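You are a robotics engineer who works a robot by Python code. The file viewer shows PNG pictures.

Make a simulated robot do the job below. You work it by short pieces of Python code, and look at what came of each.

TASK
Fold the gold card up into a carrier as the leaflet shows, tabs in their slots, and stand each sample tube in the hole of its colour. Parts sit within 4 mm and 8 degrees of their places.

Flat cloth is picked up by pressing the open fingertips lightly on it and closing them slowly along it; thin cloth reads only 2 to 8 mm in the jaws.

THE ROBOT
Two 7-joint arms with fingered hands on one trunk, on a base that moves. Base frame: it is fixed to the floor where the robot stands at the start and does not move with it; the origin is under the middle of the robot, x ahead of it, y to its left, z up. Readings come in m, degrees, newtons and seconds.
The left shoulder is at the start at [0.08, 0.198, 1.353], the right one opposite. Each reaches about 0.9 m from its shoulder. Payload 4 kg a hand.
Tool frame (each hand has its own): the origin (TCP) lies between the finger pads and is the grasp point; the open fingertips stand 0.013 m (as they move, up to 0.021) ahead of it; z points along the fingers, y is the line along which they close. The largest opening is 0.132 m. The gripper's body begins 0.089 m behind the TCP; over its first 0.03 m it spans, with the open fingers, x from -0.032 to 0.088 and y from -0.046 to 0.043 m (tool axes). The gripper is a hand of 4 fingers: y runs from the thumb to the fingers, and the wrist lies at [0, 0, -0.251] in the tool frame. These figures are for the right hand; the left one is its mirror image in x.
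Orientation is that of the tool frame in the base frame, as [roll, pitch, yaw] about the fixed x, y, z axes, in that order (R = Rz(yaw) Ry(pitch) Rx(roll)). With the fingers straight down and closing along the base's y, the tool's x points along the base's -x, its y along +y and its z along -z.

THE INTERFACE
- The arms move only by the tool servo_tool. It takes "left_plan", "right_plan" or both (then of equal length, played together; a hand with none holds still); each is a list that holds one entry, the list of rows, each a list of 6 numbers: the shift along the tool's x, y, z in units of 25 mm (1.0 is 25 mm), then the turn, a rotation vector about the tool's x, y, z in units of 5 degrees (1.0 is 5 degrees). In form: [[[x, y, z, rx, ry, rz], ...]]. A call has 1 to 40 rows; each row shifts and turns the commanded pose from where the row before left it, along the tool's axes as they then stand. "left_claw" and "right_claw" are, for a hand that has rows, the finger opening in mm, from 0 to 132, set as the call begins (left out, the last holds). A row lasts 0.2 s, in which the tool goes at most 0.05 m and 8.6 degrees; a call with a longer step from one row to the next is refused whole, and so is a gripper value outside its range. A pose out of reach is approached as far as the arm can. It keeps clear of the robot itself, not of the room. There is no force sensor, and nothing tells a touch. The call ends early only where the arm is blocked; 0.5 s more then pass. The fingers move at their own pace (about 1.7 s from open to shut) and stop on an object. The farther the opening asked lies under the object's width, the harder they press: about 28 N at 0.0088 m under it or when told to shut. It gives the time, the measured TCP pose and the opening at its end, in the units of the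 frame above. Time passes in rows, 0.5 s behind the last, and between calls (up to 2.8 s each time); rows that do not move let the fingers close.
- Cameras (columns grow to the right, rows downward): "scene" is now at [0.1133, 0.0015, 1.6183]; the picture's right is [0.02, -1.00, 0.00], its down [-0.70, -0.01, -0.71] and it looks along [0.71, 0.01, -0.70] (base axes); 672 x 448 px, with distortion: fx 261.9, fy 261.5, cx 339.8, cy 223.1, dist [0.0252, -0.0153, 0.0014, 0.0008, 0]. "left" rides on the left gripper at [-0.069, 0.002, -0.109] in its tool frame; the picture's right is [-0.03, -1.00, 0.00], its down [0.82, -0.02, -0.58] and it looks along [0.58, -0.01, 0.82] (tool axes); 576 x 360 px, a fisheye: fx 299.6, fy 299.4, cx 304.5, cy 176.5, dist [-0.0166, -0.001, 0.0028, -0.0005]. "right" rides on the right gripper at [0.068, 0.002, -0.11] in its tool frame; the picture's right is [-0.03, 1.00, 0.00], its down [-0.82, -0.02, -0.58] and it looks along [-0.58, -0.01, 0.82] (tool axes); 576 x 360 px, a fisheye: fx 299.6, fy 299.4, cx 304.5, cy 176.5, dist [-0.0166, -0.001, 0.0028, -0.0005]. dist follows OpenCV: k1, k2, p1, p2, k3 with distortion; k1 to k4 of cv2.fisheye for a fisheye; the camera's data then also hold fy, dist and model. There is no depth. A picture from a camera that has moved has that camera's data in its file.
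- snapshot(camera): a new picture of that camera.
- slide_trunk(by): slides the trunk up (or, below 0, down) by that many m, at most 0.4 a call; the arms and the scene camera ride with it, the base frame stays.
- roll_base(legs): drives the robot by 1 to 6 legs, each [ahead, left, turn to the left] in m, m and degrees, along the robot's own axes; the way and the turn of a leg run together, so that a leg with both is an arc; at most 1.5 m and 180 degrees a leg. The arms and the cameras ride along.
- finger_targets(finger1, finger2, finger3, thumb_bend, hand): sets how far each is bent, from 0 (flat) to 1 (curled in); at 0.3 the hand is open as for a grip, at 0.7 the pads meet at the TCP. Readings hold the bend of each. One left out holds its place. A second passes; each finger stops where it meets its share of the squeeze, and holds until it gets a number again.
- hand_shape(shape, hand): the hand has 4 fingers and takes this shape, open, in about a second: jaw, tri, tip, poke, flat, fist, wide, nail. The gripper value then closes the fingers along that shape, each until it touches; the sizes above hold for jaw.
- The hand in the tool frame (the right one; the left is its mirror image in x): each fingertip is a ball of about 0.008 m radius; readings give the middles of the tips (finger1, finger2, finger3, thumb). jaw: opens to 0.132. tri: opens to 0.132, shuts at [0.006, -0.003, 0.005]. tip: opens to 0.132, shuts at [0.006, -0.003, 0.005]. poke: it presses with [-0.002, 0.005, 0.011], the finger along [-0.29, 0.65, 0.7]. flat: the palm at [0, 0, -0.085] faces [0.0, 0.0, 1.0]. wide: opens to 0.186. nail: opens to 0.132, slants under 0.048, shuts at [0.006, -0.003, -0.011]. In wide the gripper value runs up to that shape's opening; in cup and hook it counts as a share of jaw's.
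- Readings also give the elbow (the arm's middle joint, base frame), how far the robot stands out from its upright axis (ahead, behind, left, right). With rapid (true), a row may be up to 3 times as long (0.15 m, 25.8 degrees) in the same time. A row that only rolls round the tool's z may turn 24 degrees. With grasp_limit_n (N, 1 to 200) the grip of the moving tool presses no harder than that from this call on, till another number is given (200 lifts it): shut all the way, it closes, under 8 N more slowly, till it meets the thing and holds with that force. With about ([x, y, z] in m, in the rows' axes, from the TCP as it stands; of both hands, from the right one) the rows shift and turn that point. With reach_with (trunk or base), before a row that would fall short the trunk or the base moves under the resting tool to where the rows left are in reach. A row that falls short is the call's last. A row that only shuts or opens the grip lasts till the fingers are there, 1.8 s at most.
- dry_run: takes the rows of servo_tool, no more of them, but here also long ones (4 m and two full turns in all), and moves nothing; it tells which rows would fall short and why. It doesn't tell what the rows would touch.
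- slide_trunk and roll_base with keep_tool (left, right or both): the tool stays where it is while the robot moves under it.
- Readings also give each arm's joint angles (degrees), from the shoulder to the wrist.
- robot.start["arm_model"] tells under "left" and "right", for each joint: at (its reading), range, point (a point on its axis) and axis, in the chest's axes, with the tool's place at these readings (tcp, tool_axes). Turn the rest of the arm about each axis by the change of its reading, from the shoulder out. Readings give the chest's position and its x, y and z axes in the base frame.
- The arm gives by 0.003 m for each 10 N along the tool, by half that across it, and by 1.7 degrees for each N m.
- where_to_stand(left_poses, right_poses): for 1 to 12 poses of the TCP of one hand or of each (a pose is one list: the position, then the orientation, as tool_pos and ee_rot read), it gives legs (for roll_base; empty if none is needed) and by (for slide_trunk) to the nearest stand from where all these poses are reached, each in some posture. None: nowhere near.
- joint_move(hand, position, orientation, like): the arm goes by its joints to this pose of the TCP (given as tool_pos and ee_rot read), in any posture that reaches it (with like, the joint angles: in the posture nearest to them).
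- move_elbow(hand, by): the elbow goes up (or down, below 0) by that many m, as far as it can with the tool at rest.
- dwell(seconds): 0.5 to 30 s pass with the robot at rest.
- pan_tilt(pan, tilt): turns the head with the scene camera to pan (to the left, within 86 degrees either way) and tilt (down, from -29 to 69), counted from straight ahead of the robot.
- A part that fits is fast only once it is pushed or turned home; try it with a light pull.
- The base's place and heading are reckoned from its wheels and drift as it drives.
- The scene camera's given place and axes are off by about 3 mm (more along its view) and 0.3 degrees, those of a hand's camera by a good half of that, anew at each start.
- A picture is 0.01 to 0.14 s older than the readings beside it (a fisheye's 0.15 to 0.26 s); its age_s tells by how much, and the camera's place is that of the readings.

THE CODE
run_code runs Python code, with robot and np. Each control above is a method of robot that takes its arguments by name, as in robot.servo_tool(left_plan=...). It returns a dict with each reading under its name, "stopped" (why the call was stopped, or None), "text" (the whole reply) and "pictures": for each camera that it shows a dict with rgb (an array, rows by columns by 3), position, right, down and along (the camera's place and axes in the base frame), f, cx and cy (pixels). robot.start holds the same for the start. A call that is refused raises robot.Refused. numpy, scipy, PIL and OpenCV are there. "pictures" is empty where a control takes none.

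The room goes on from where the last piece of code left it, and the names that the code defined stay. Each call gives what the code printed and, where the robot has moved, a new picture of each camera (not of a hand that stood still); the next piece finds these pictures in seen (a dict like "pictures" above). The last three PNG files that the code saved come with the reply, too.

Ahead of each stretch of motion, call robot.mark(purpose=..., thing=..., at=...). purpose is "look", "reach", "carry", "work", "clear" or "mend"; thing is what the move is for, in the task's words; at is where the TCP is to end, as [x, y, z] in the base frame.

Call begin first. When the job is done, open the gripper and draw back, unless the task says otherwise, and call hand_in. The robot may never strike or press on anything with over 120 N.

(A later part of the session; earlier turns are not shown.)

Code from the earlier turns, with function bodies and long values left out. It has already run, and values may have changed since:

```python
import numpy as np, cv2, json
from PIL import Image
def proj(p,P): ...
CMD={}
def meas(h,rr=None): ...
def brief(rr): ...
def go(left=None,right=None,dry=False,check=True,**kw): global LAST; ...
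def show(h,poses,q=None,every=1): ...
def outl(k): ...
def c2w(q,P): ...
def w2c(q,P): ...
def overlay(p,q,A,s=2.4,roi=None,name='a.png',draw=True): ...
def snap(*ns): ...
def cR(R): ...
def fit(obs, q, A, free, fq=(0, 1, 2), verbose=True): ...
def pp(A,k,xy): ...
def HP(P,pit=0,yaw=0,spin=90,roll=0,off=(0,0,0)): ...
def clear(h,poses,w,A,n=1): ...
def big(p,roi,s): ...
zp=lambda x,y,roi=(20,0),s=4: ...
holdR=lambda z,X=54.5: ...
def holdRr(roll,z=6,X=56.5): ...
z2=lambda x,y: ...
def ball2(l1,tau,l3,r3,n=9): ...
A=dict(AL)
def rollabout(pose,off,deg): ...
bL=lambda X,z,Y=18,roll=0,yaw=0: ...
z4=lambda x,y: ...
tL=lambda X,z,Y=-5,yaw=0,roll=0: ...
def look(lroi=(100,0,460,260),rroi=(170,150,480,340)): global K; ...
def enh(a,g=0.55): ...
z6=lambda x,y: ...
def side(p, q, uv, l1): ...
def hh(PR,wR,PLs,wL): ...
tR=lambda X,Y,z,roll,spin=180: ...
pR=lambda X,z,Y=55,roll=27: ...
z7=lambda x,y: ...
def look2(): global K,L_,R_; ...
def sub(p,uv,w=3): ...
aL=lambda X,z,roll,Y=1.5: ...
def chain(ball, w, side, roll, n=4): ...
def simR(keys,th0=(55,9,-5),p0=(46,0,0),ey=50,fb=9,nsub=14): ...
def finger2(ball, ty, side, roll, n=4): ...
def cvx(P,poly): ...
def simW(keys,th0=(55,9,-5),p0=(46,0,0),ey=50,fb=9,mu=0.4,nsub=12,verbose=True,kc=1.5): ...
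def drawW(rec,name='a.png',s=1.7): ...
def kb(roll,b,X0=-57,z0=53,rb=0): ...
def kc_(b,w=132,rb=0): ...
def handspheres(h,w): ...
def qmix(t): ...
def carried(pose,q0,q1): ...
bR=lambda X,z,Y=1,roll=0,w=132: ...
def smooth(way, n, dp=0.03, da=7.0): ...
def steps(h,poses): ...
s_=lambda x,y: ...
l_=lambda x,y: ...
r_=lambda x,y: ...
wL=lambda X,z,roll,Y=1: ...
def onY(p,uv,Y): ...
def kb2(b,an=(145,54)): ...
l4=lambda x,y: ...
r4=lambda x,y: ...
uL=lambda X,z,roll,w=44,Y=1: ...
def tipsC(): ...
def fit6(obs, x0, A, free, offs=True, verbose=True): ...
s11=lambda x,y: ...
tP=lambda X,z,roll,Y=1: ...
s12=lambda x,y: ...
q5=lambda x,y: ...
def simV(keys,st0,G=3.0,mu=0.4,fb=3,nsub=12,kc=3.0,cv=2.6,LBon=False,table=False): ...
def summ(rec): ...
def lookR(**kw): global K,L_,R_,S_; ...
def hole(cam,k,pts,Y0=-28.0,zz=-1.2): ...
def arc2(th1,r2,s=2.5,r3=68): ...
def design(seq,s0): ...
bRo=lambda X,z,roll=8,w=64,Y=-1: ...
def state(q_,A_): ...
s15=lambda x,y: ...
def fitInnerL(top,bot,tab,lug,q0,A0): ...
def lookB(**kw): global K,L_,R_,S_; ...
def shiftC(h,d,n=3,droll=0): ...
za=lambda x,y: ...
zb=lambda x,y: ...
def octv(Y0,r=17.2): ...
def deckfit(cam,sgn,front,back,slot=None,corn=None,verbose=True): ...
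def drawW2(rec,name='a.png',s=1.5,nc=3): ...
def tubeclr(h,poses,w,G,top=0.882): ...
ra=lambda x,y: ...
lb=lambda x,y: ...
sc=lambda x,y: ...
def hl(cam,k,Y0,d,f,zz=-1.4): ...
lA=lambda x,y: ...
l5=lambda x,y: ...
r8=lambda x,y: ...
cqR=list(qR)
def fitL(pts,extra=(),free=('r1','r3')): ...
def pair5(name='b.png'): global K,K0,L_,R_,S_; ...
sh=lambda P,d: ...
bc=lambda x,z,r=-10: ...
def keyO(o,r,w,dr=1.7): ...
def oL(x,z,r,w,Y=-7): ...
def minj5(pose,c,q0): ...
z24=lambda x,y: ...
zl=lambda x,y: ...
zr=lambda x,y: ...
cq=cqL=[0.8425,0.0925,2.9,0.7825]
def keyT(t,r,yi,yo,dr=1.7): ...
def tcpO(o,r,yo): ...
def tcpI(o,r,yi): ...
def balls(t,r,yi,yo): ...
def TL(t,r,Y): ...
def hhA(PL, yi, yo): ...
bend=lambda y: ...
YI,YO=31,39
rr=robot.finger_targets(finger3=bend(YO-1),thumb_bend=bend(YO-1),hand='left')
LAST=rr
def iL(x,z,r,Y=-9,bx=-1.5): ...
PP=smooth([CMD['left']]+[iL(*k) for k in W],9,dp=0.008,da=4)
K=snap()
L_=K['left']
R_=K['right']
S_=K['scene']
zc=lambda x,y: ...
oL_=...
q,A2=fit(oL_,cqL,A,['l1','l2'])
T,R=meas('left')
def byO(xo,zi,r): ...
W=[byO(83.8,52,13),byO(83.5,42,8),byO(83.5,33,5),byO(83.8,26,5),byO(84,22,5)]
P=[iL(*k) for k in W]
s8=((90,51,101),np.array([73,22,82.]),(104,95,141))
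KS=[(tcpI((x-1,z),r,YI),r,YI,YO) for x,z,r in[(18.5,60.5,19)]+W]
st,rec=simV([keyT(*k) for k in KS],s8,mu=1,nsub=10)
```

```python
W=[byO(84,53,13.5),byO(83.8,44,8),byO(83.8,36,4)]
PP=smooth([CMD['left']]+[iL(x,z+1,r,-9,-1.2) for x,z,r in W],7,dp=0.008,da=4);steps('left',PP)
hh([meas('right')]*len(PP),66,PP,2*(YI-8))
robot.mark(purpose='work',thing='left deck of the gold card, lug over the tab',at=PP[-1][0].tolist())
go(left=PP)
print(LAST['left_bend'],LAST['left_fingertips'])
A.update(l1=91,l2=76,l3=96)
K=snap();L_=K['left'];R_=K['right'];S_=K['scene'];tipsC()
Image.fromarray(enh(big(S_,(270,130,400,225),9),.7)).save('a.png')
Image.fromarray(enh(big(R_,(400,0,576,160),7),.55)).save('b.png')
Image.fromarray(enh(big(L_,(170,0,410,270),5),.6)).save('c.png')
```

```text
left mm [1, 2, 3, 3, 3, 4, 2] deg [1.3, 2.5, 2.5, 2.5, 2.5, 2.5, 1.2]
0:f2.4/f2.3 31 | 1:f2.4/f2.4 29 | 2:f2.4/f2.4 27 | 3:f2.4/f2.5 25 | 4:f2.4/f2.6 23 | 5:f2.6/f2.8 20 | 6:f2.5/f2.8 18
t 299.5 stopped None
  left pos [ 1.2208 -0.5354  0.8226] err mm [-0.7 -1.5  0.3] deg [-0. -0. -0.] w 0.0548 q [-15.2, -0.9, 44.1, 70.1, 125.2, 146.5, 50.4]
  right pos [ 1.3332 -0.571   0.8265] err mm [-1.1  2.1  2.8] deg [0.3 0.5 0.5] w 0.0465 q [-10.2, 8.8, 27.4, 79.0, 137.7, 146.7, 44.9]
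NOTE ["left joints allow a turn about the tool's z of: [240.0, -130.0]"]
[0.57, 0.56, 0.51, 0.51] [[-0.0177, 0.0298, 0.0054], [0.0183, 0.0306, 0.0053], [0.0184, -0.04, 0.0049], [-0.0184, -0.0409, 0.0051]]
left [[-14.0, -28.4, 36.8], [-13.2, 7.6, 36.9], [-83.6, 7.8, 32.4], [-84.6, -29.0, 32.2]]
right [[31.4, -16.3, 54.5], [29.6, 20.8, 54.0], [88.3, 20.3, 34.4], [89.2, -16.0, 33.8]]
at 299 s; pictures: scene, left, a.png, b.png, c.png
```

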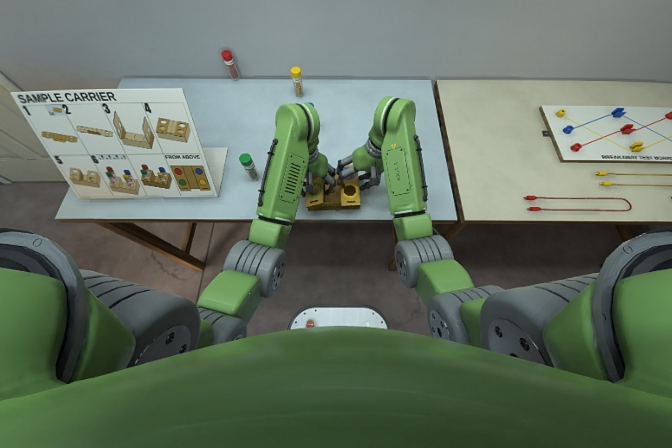

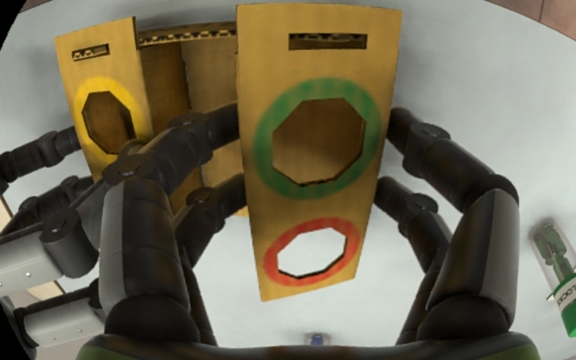

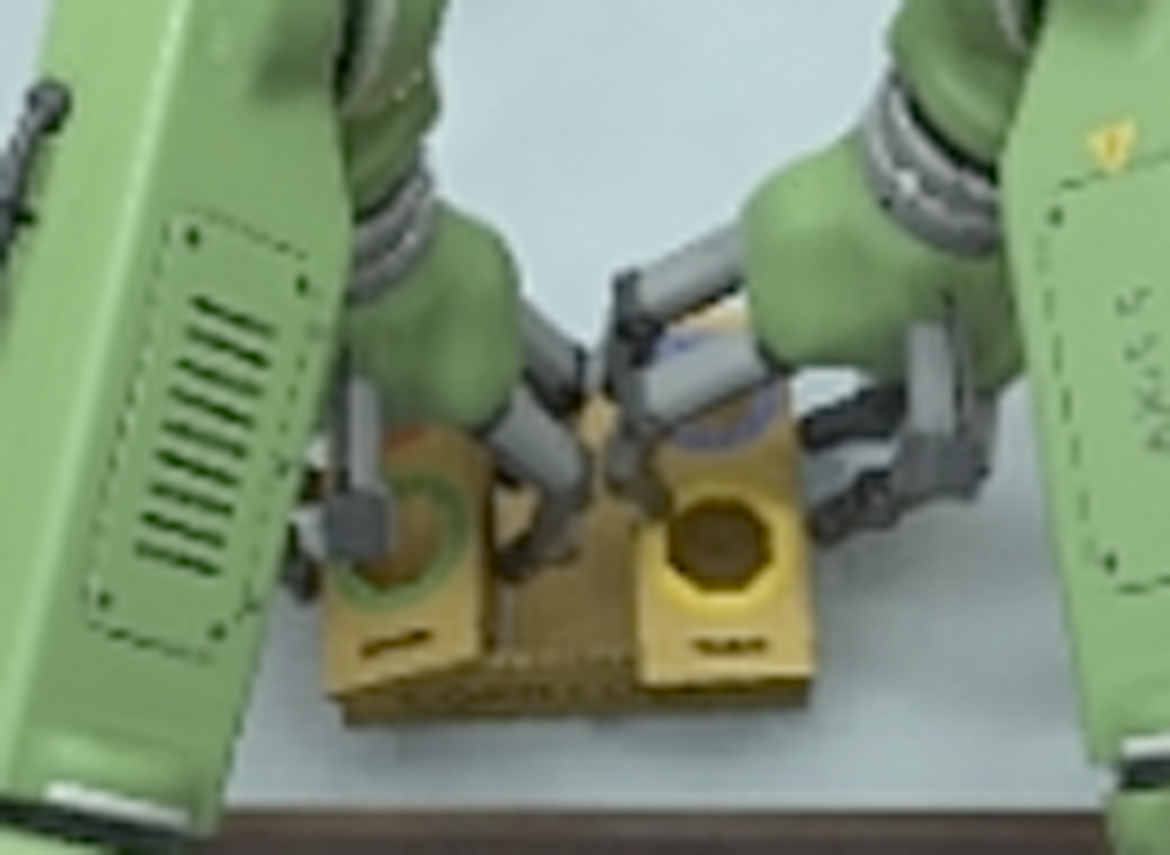

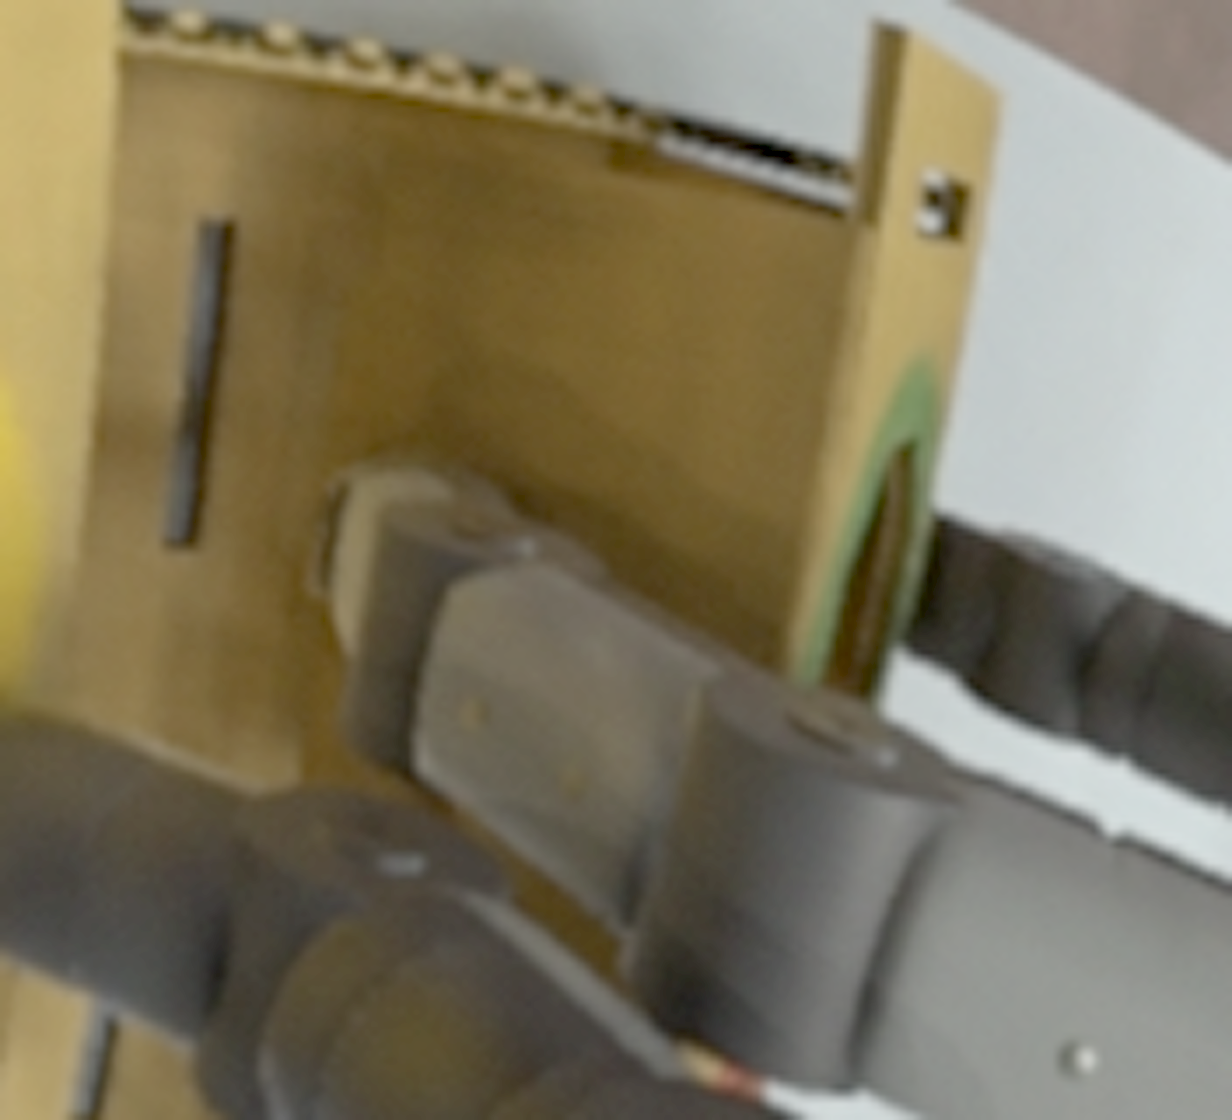

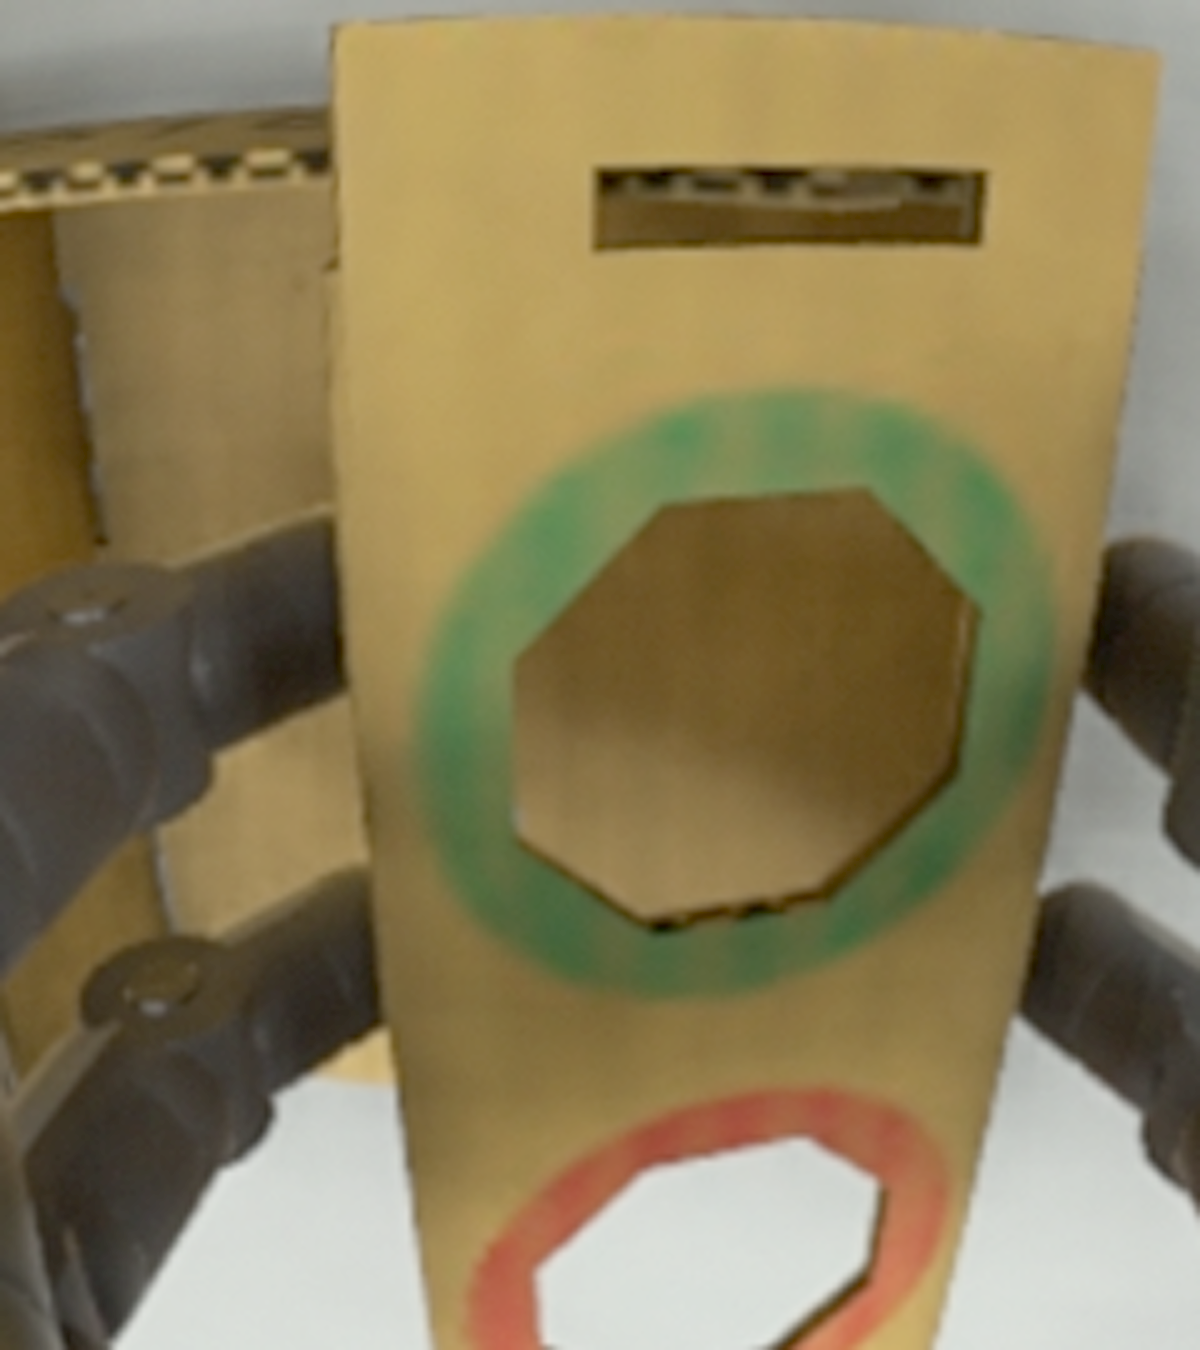

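```python
zc=lambda x,y:((x+.5)/5-.5+170,(y+.5)/5-.5)
oL_=[(L_,'l2',(0,-77,-1.3),zc(1162,54)),(L_,'l2',(53.7,-77,-1.3),zc(332,24)),(L_,'l2',(53.7,63.5,-1.3),(262,301)),
(L_,'l2',(13.5,-67.5,-1.3),zc(990,170)),(L_,'l2',(39.5,-67.5,-1.3),zc(592,167)),(L_,'l2',(39.5,-62.5,-1.3),zc(593,252)),(L_,'l2',(13.5,-62.5,-1.3),zc(984,246)),
(L_,'base',(21.8,-46.5,1.4),zc(76,288)),(L_,'base',(21.8,-15.5,1.4),zc(109,545)),(L_,'base',(-21.8,18,1.4),zc(506,800))][:-1]
oL_+=hl(L_,'l2',-28.5,dict(fi=(664,505),fo=(868,487),of=(984,612),ob=(964,778),bo=(832,902),bi=(652,937),ib=(515,840),**{'if':(513,665)}),zc)+hl(L_,'l2',30.5,dict(fo=(808,1133),of=(889,1182),ob=(876,1280),fi=(650,1167),**{'if':(534,1270)}),zc)
q,A2=fit(oL_,cqL,A,['l1','l2'])
print(pp(A2,'l2',np.array([[0,0],[53.7,0]])))
Image.fromarray(np.vstack([enh(big(L_,(270,20,390,62),11),.5),enh(overlay(L_,q,A2,11,roi=(270,20,390,62),name=None),.5),np.hstack([enh(big(L_,(60,30,120,72),11),.5),enh(overlay(L_,q,A2,11,roi=(60,30,120,72),name=None),.5)])])).save('a.png')
print(outl('e')[0].round(1).tolist())
for P_ in([-61,-64,47.5],[-57,-64,50.5],[-42,-64,50.5],[-38,-64,47.5],[-61,-64,43.5]): print(P_,((proj(L_,c2w(q,P_))[0]-[270,20]+.5)*11).round(0))
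```

```text
[0.8421 0.0926 2.3972 0.7825] {'e': 89.0, 'r1': 91.0, 'r2': 88.0, 'r3': 93.0, 'l1': 91.5, 'l2': 65.3, 'l3': 96.0} res [[0.7, 0.1], [1.9, -0.9], [0.3, 1.2], [-1.3, 0.7], [-0.2, 0.5], [-0.7, -0.1], [-1.6, 0.2], [0.1, 1.9], [-0.2, 2.7], [1.6, -0.1], [0.8, 0.2], [-0.4, -0.6], [-1.4, -0.6], [-1.0, 0.2], [0.8, -0.3], [1.7, 1.2], [1.3, -0.0], [-1.7, -1.4], [-0.5, -1.0], [-1.6, -1.8], [-0.3, -1.1], [0.9, -1.4]]
[[-75.8466   0.      44.285 ]
 [-26.5005   0.      65.4662]]
[[0.0, -77.0], [43.0, -77.0], [43.0, -61.0], [47.0, -61.0], [50.0, -57.0], [50.0, -42.0], [47.0, -38.0], [43.0, -38.0], [43.0, 38.0], [47.0, 38.0], [50.0, 42.0], [50.0, 57.0], [47.0, 61.0], [43.0, 61.0], [43.0, 77.0], [0.0, 77.0]]
[-61, -64, 47.5] [943. 248.]
[-57, -64, 50.5] [818. 252.]
[-42, -64, 50.5] [306. 222.]
[-38, -64, 47.5] [182. 202.]
[-61, -64, 43.5] [931. 227.]
at 299 s; pictures: a.png
```

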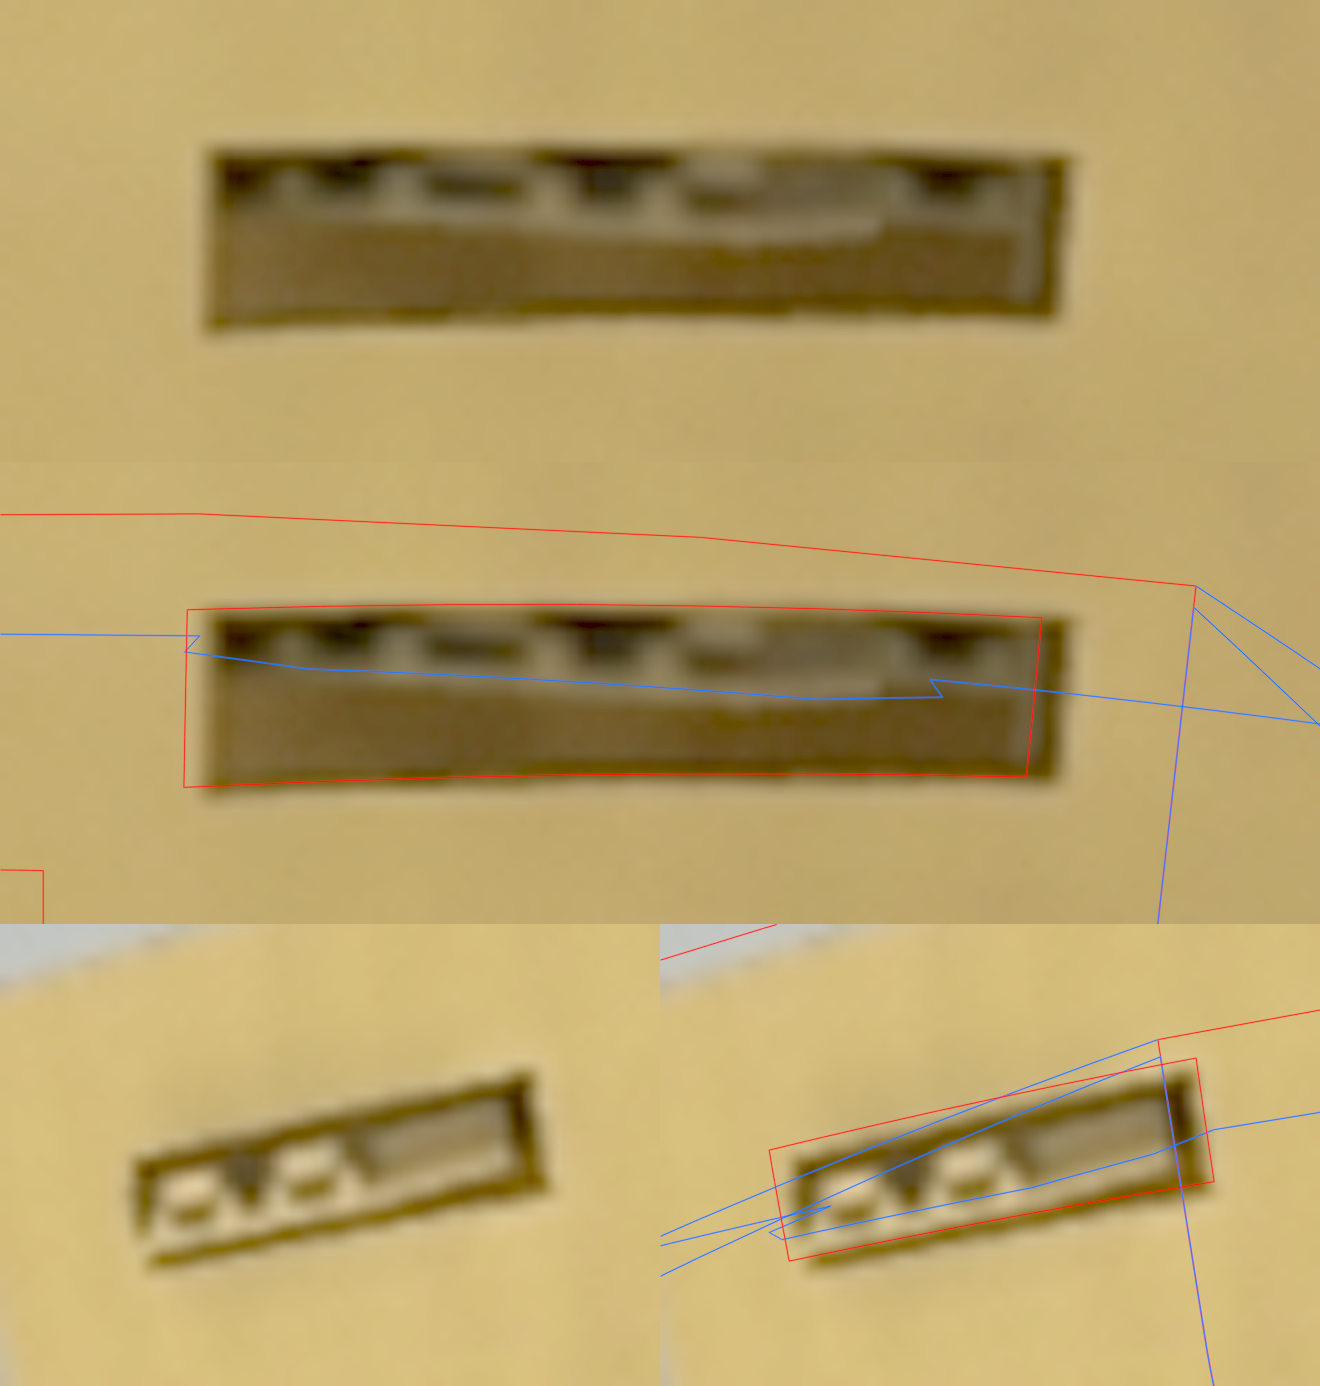

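```python
zr=lambda x,y:((x+.5)/7-.5+400,(y+.5)/7-.5)
oR_=[(R_,'l2',(53.7,-77,-1.3),zr(905,32)),(R_,'l2',(53.7,-77,1.3),zr(876,20)),(R_,'l2',(0,-77,-1.3),zr(1003,95)),(R_,'l2',(39.5,-67.5,-1.3),zr(926,172)),(R_,'l2',(13.5,-67.5,-1.3),zr(972,180)),(R_,'l2',(13.5,-62.5,-1.3),zr(962,240)),(R_,'l2',(39.5,-62.5,-1.3),zr(917,232)),
(R_,'base',(-21.8,-46.5,1.4),zr(200,219)),(R_,'base',(-26.2,-46.5,1.4),zr(233,223)),(R_,'base',(-26.2,-15.5,1.4),zr(197,547)),(R_,'base',(-21.8,-15.5,1.4),zr(165,545))]
qr,A3=fit(oR_,cqR,A,['l1','l2'])
qr,A3=fit(oR_,cqR,dict(A,l1=89),['l2'])
Image.fromarray(enh(overlay(R_,qr,A3,7,roi=(400,0,576,160),name=None),.5)).save('a.png')
a=big(R_,(400,0,576,160),7).astype(float);a=cv2.GaussianBlur(a,(0,0),3).mean(2);lo,hi=np.percentile(a[150:800,200:800],[2,98]);Image.fromarray(np.clip((a-lo)/(hi-lo)*255,0,255).astype(np.uint8)).save('b.png')
```

```text
[0.8466 0.0908 2.1134 0.7825] {'e': 89.0, 'r1': 91.0, 'r2': 88.0, 'r3': 93.0, 'l1': 86.4, 'l2': 70.4, 'l3': 96.0} res [[0.9, -2.0], [-0.0, -1.7], [0.3, -0.1], [0.1, -1.0], [-0.0, 0.8], [0.2, 0.2], [-0.0, -0.4], [-0.1, 1.3], [0.6, 1.3], [-0.0, 1.0], [-0.7, 1.3]]
[0.8466 0.0905 1.6435 0.7825] {'e': 89.0, 'r1': 91.0, 'r2': 88.0, 'r3': 93.0, 'l1': 89.0, 'l2': 66.9, 'l3': 96.0} res [[1.3, -2.3], [0.3, -2.0], [-0.7, -0.0], [-0.1, -1.1], [-0.8, 0.8], [-0.6, 0.3], [-0.2, -0.5], [0.4, 1.1], [1.1, 1.2], [0.2, 0.8], [-0.4, 1.1]]
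at 299 s; pictures: a.png, b.png
```

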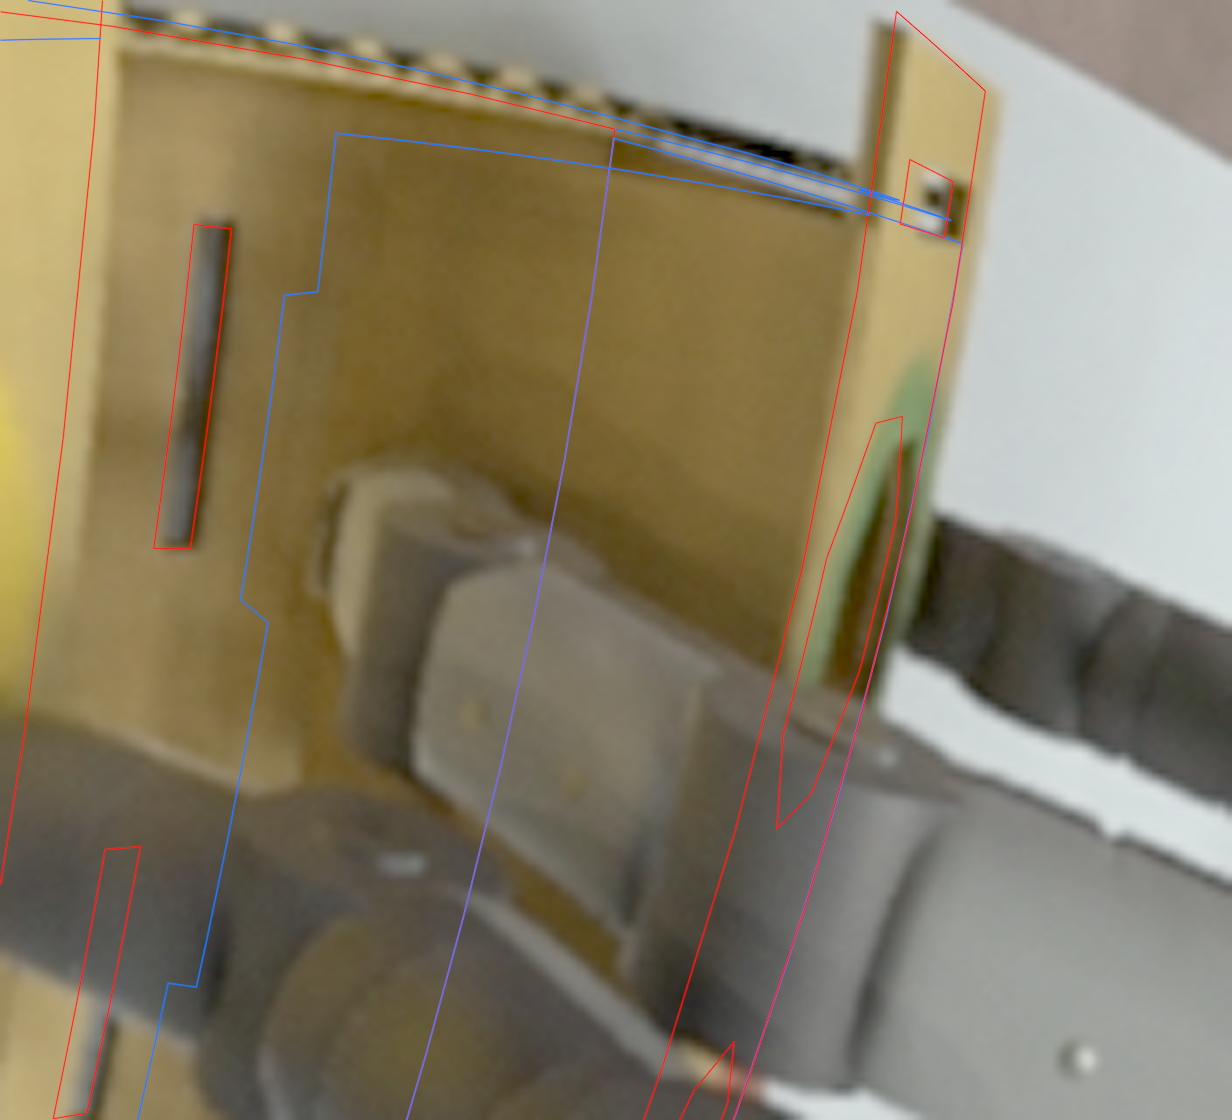

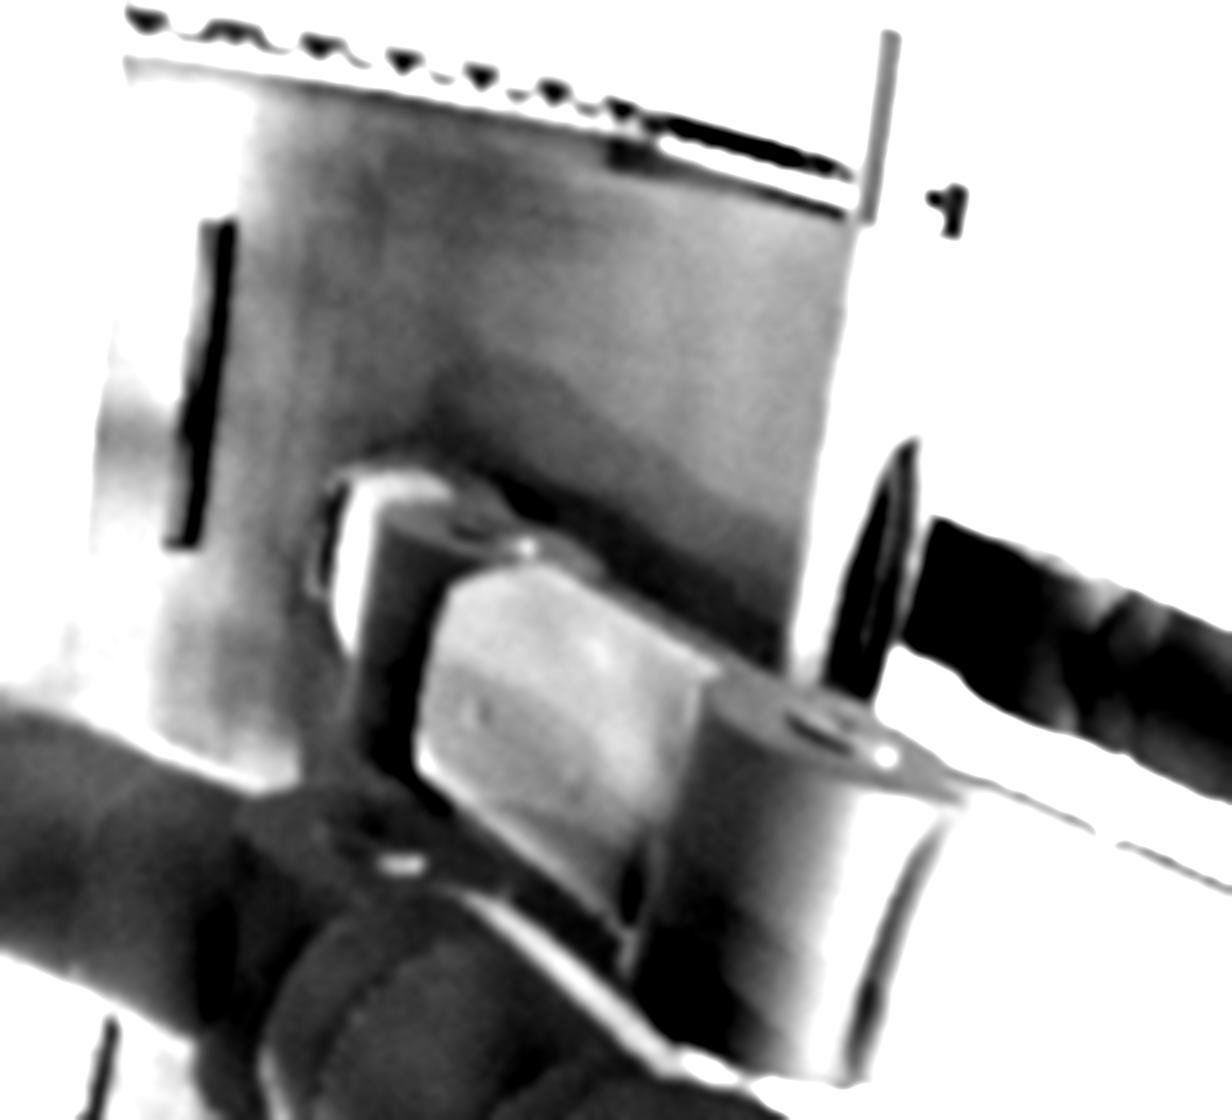

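```python
PP=shiftC('left',[1.6,0,0],2);T_,R__=PP[-1]
PP+=[(T_+[0,0,-0.001*k],R__) for k in(1,2,3)]
robot.mark(purpose='work',thing='left deck of the gold card, lug over the tab',at=PP[-1][0].tolist())
go(left=PP)
K0=K;K=snap();L_=K['left'];R_=K['right'];S_=K['scene'];tipsC()
Image.fromarray(np.hstack([enh(big(k['right'],(490,0,560,70),10),.55) for k in(K0,K)])).save('a.png')
Image.fromarray(np.vstack([enh(big(k['left'],(270,20,390,62),11),.5) for k in(K0,K)])).save('b.png')
Image.fromarray(enh(big(S_,(270,130,400,225),9),.7)).save('c.png')
```

```text
t 300.9 stopped None
  left pos [ 1.2219 -0.5334  0.8175] err mm [-1.1  1.2 -1.8] deg [ 0.1  0.2 -0. ] w 0.0521 q [-15.5, -0.5, 43.0, 70.3, 125.9, 145.4, 51.4]
  right pos [ 1.3332 -0.571   0.8265] err mm [-1.1  2.1  2.8] deg [0.3 0.5 0.5] w 0.0465 q [-10.2, 8.8, 27.3, 79.0, 137.7, 146.7, 44.9]
NOTE ["left joints allow a turn about the tool's z of: [240.0, -130.0]"]
left [[-15.7, -26.1, 31.8], [-16.6, 9.9, 32.2], [-82.2, 9.8, 27.9], [-81.9, -25.8, 28.1]]
right [[31.4, -16.3, 54.5], [29.6, 20.8, 54.0], [88.3, 20.3, 34.4], [89.2, -16.0, 33.8]]
at 301 s; pictures: scene, left, a.png, b.png, c.png
```

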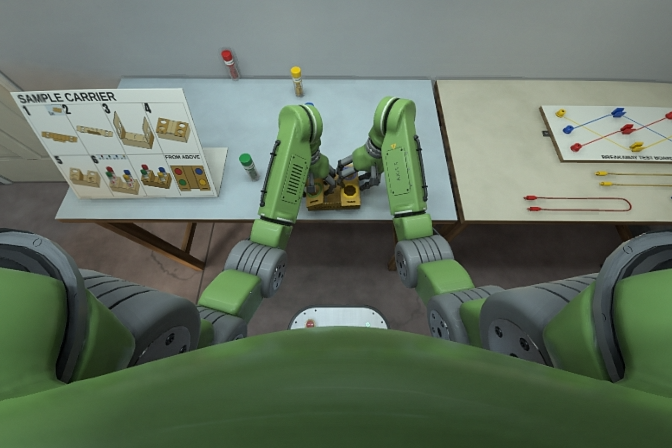

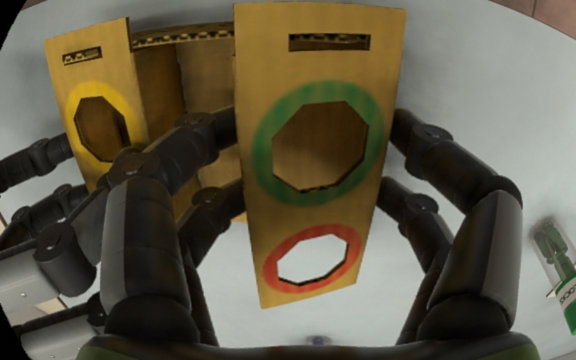

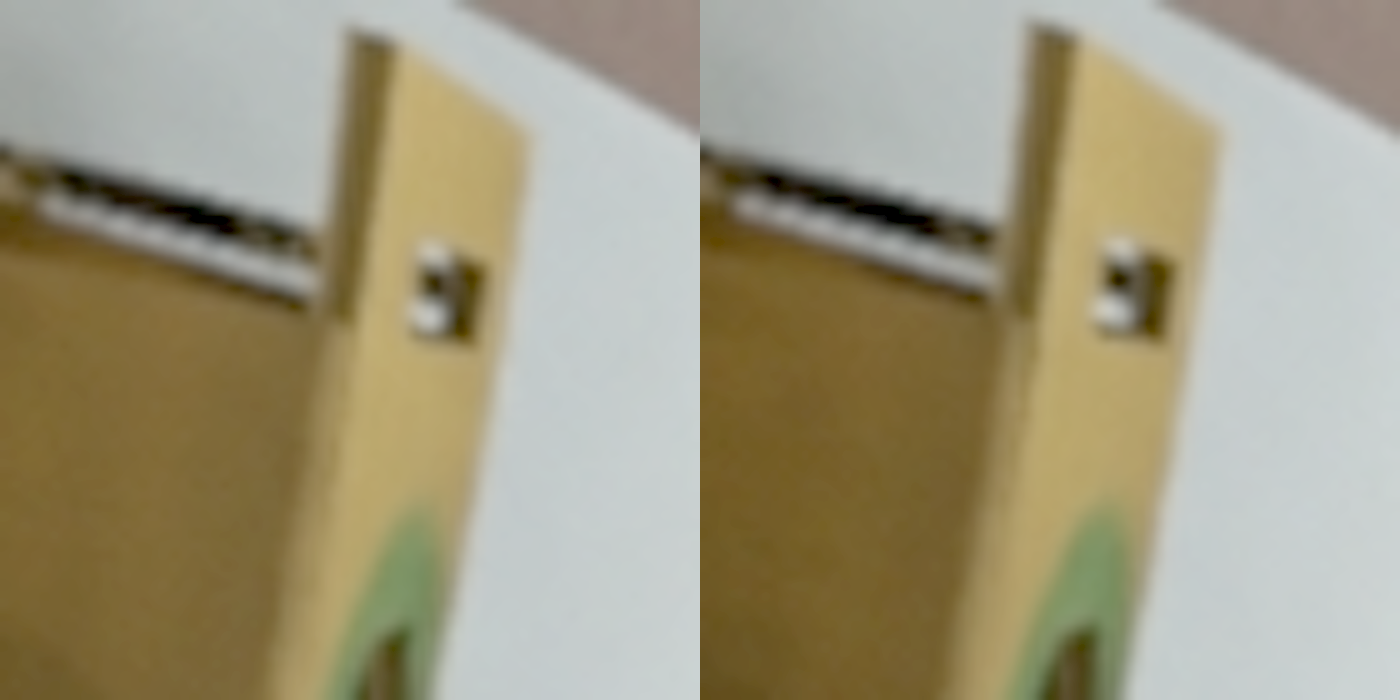

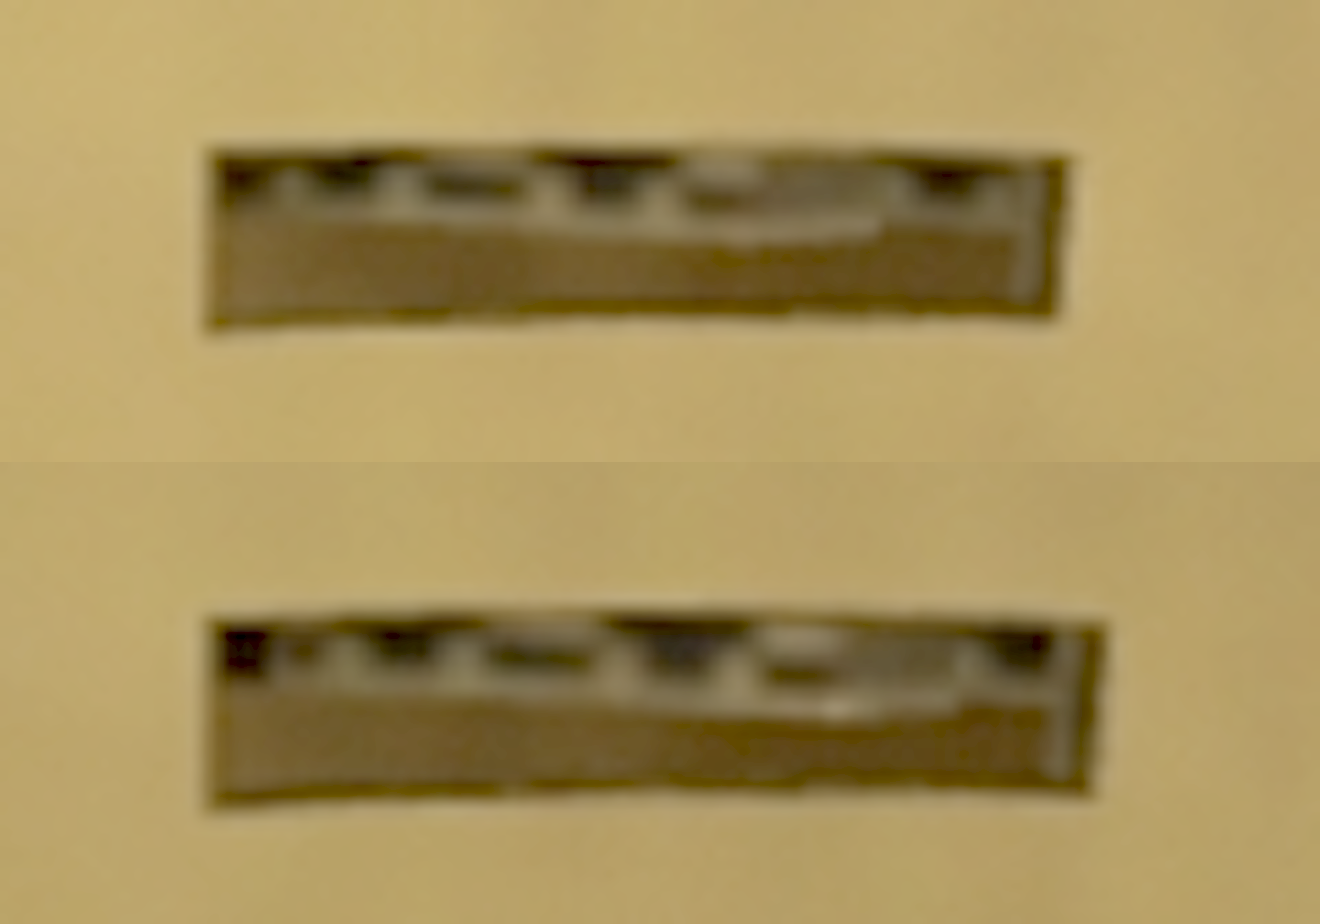

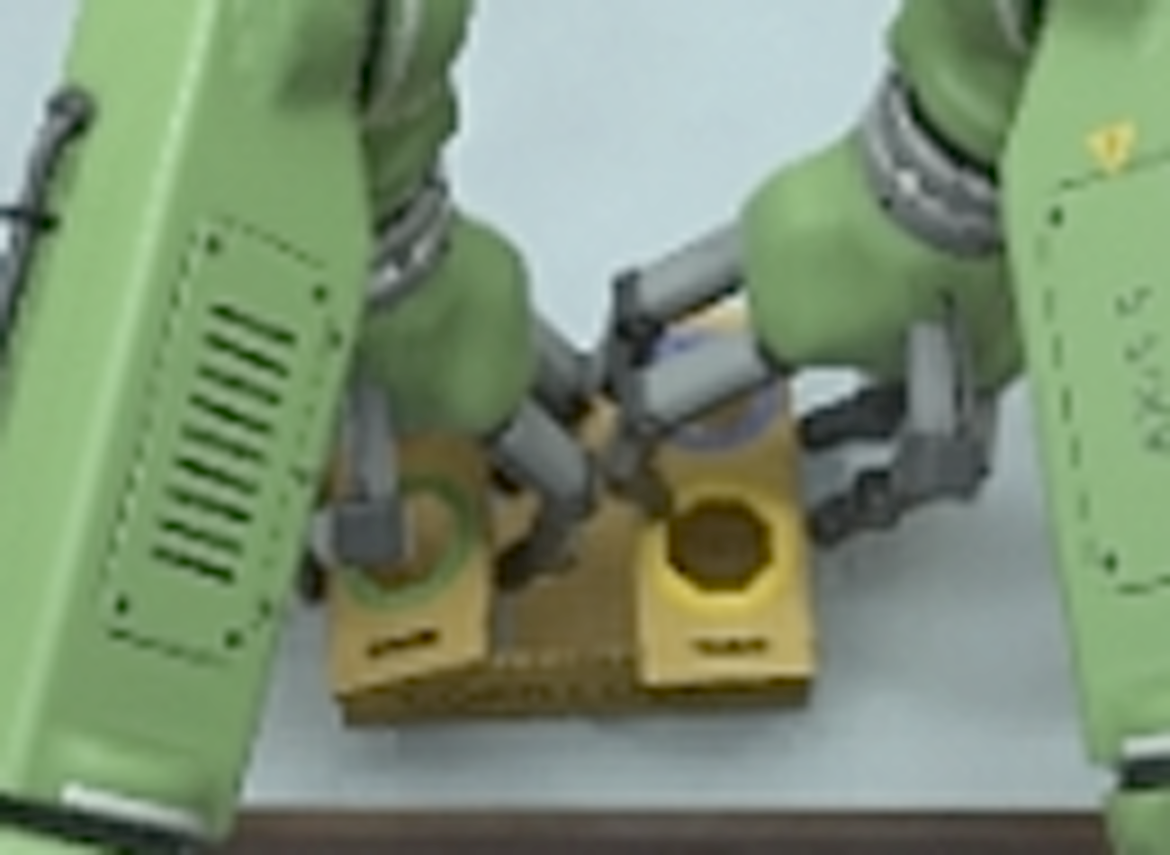

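```python
cq=cqR
print(w2c(cq,CMD['right'][0]),w2c(cq,meas('right')[0]));tipsC()
T0,R0=CMD['right']
def dC(pose,d): return (c2w(cq,w2c(cq,pose[0])+np.array(d,float))[0],pose[1])
PA=[dC(CMD['right'],d) for d in([0,0,3],[0.5,0,8],[5,0,14],[11,6,22],[13,24,30],[13,46,36],[11,64,39],[8,71,40])]
def pR(s,l2,l1=91,dz=0,Y=55,roll=12,w=124):
    a1,a=np.radians(l1),np.radians(l1+l2);b=np.array([77+44.3*np.cos(a1),44.3*np.sin(a1)])+s*np.array([np.cos(a),np.sin(a)])+7.3*np.array([np.sin(a),-np.cos(a)])
    return HP([-b[0],Y+18,b[1]+1.5+dz],0,0,90,roll,off=(0,(w/2+8)/1000,0.005))
Pp=pR(43,66,dz=4)
print('pre',w2c(cq,Pp[0]+np.array([[.018,.07,.005],[-.018,.07,.005],[.018,-.07,.005]])@Pp[1].T).round(1))
PB=[PA[-1]]*2+smooth([PA[-1],pR(43,66,dz=24),Pp],8,dp=0.015)
PC=[pR(43,l) for l in(68,72,76,80,84,88)]
steps('right',PA+PB+PC)
hh(PA,72,[meas('left')],40)
hh(PB+PC,124,[meas('left')],40)
A.update(l1=90,l2=67,l3=104)
clear('right',PB,124,A,2)
rr=go(right=PA+PB+PC,dry=True)
show('right',PA+PB+PC,every=4)
tubeclr('right',PB+PC,124,np.array([0.770,0.335]))
```

```text
[72.4053  2.4276 41.218 ] [70.5386  3.9251 44.    ]
left [[-18.3, -24.3, 31.8], [-19.2, 11.7, 32.2], [-84.8, 11.6, 27.9], [-84.5, -24.0, 28.1]]
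right [[28.9, -14.6, 54.5], [27.1, 22.5, 54.0], [85.8, 21.9, 34.4], [86.6, -14.4, 33.8]]
pre [[-39.5  55.   73.3]
 [-39.5  91.   73.3]
 [ 97.4  55.   44.2]]
right mm [3, 5, 8, 12, 20, 23, 18, 8, 0, 0, 8, 15, 12, 9, 5, 2, 11, 7, 5, 3, 3, 3, 3, 3] deg [0.0, 0.0, 0.0, 0.0, 0.0, 0.0, 0.0, 0.0, 0.0, 0.0, 0.3, 0.6, 0.6, 0.6, 0.6, 0.3, 0.0, 0.0, 0.0, 0.0, 0.0, 0.0, 0.0, 0.0]
0:f2.4/f2.8 17 | 1:f2.4/f2.8 17 | 2:f2.4/f2.8 21 | 3:f2.2/f2.8 28 | 4:f1.1/f2.8 27 | 5:f1.0/f2.8 31 | 6:f1.0/f2.8 39 | 7:f1.0/f2.8 42
0:f1.0/f2.9 30 | 1:f1.0/f2.9 30 | 2:f1.0/f2.9 27 | 3:f1.5/palm 24 | 4:f1.6/palm 19 | 5:f1.6/palm 17 | 6:f1.7/palm 17 | 7:f1.7/palm 16 | 8:f1.8/palm 17 | 9:f1.8/palm 18 | 10:f1.9/palm 19 | 11:f1.9/palm 20 | 12:f1.9/palm 21 | 13:f1.7/f2.10 22 | 14:f1.7/f2.10 22 | 15:f1.8/f2.10 22
0:f1.0/l3 40,f2.0/l2 47 | 1:f1.0/l3 40,f2.0/l2 47 | 2:f1.0/l3 34,f2.0/l2 42 | 3:f1.0/l3 24,f2.0/l2 34 | 4:f1.0/l3 21,th.0/r1 30 | 5:f1.0/l3 21,th.0/r1 23 | 6:th.0/r1 20,f1.0/l2 22 | 7:th.0/r1 19,f1.0/l2 20 | 8:f1.0/l2 9,th.0/r1 13 | 9:f1.0/l2 3,th.0/r1 12
every row is in reach
right fingertips at the last pose, as now bent (base frame): [[1.282, -0.492, 0.835], [1.296, -0.459, 0.834], [1.351, -0.483, 0.818], [1.336, -0.516, 0.818]]
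[0.917 0.097 0.827] [-10.   9.  28.  79. 137. 147.  45.] 0.0001 [ 1.04 -0.19  0.97] [0.98 0.1  1.07]
[0.929 0.122 0.854] [ -8.  12.  32.  72. 133. 152.  40.] 0.0 [ 1.04 -0.16  0.99] [0.99 0.12 1.1 ]
[0.922 0.168 0.864] [ -8.  25.  23.  65. 138. 146.  44.] 0.0002 [ 1.03 -0.12  1.02] [0.99 0.17 1.11]
[0.886 0.166 0.866] [-13.  27.  22.  65. 137. 144.  49.] 0.0002 [ 1.01 -0.12  1.02] [0.94 0.17 1.11]
[0.871 0.165 0.853] [-15.  29.  19.  65. 138. 140.  53.] 0.0 [ 1.   -0.12  1.02] [0.92 0.17 1.1 ]
[0.875 0.166 0.835] [-15.  29.  16.  65. 141. 136.  55.] 0.0 [ 1.01 -0.12  1.01] [0.93 0.17 1.08]
[0.877 0.166 0.827] [-15.  29.  15.  65. 142. 134.  56.] 0.0 [ 1.01 -0.12  1.01] [0.93 0.17 1.07]
['f2.0 148', 'f2.0 148', 'f2.0 144', 'f2.0 139', 'f2.0 136', 'f2.0 134', 'f2.0 133', 'f2.0 133', 'f2.0 133', 'f2.0 133', 'f2.0 133', 'f2.0 134', 'f2.0 134', 'f2.0 134', 'f2.0 134', 'f2.0 134']
at 301 s; pictures: scene
```

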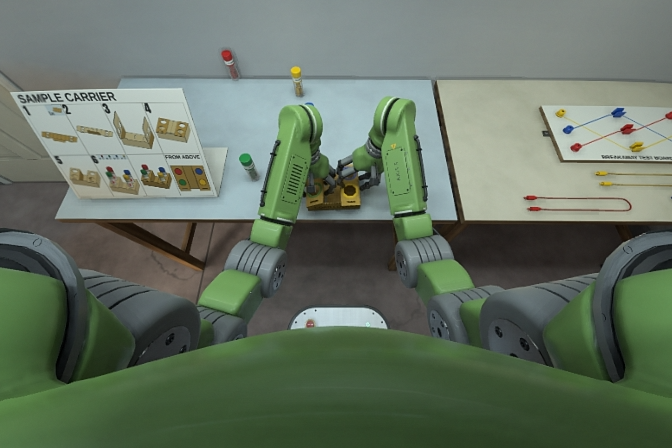

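```python
Pp=pR(43,66,dz=4,roll=15)
robot.mark(purpose='reach',thing='back end of the left deck',at=Pp[0].tolist())
go(right=PA)
K0=K;K=snap();L_=K['left'];R_=K['right'];S_=K['scene'];tipsC()
Image.fromarray(np.vstack([enh(big(k['left'],(20,0,420,200),3.3),.55) for k in(K0,K)])).save('a.png')
Image.fromarray(enh(overlay(R_,cqR,A,2.4,name=None),.6)).save('b.png')
Image.fromarray(enh(big(S_,(270,130,400,225),9),.7)).save('c.png')
```

```text
t 303.2 stopped None
  left pos [ 1.2217 -0.5332  0.8171] err mm [-1.3  1.4 -2.2] deg [-0.2  0.1 -0.1] w 0.0514 q [-15.5, -0.7, 43.1, 70.5, 125.9, 145.4, 51.4]
  right pos [ 1.3682 -0.5103  0.8637] err mm [-2.1  1.1 -0. ] deg [-0.1  0.2  0.2] w 0.0461 q [-8.5, 24.9, 24.0, 65.1, 137.7, 145.9, 43.4]
NOTE ["right joints allow a turn about the tool's z of: [130.0, -220.0]"]
left [[-21.1, -24.1, 33.5], [-20.2, 11.6, 31.9], [-87.4, 12.0, 27.2], [-87.2, -24.4, 28.1]]
right [[36.4, 55.8, 90.6], [36.2, 90.9, 90.4], [93.5, 91.5, 71.7], [94.2, 55.2, 71.2]]
at 303 s; pictures: scene, right, a.png, b.png, c.png
```

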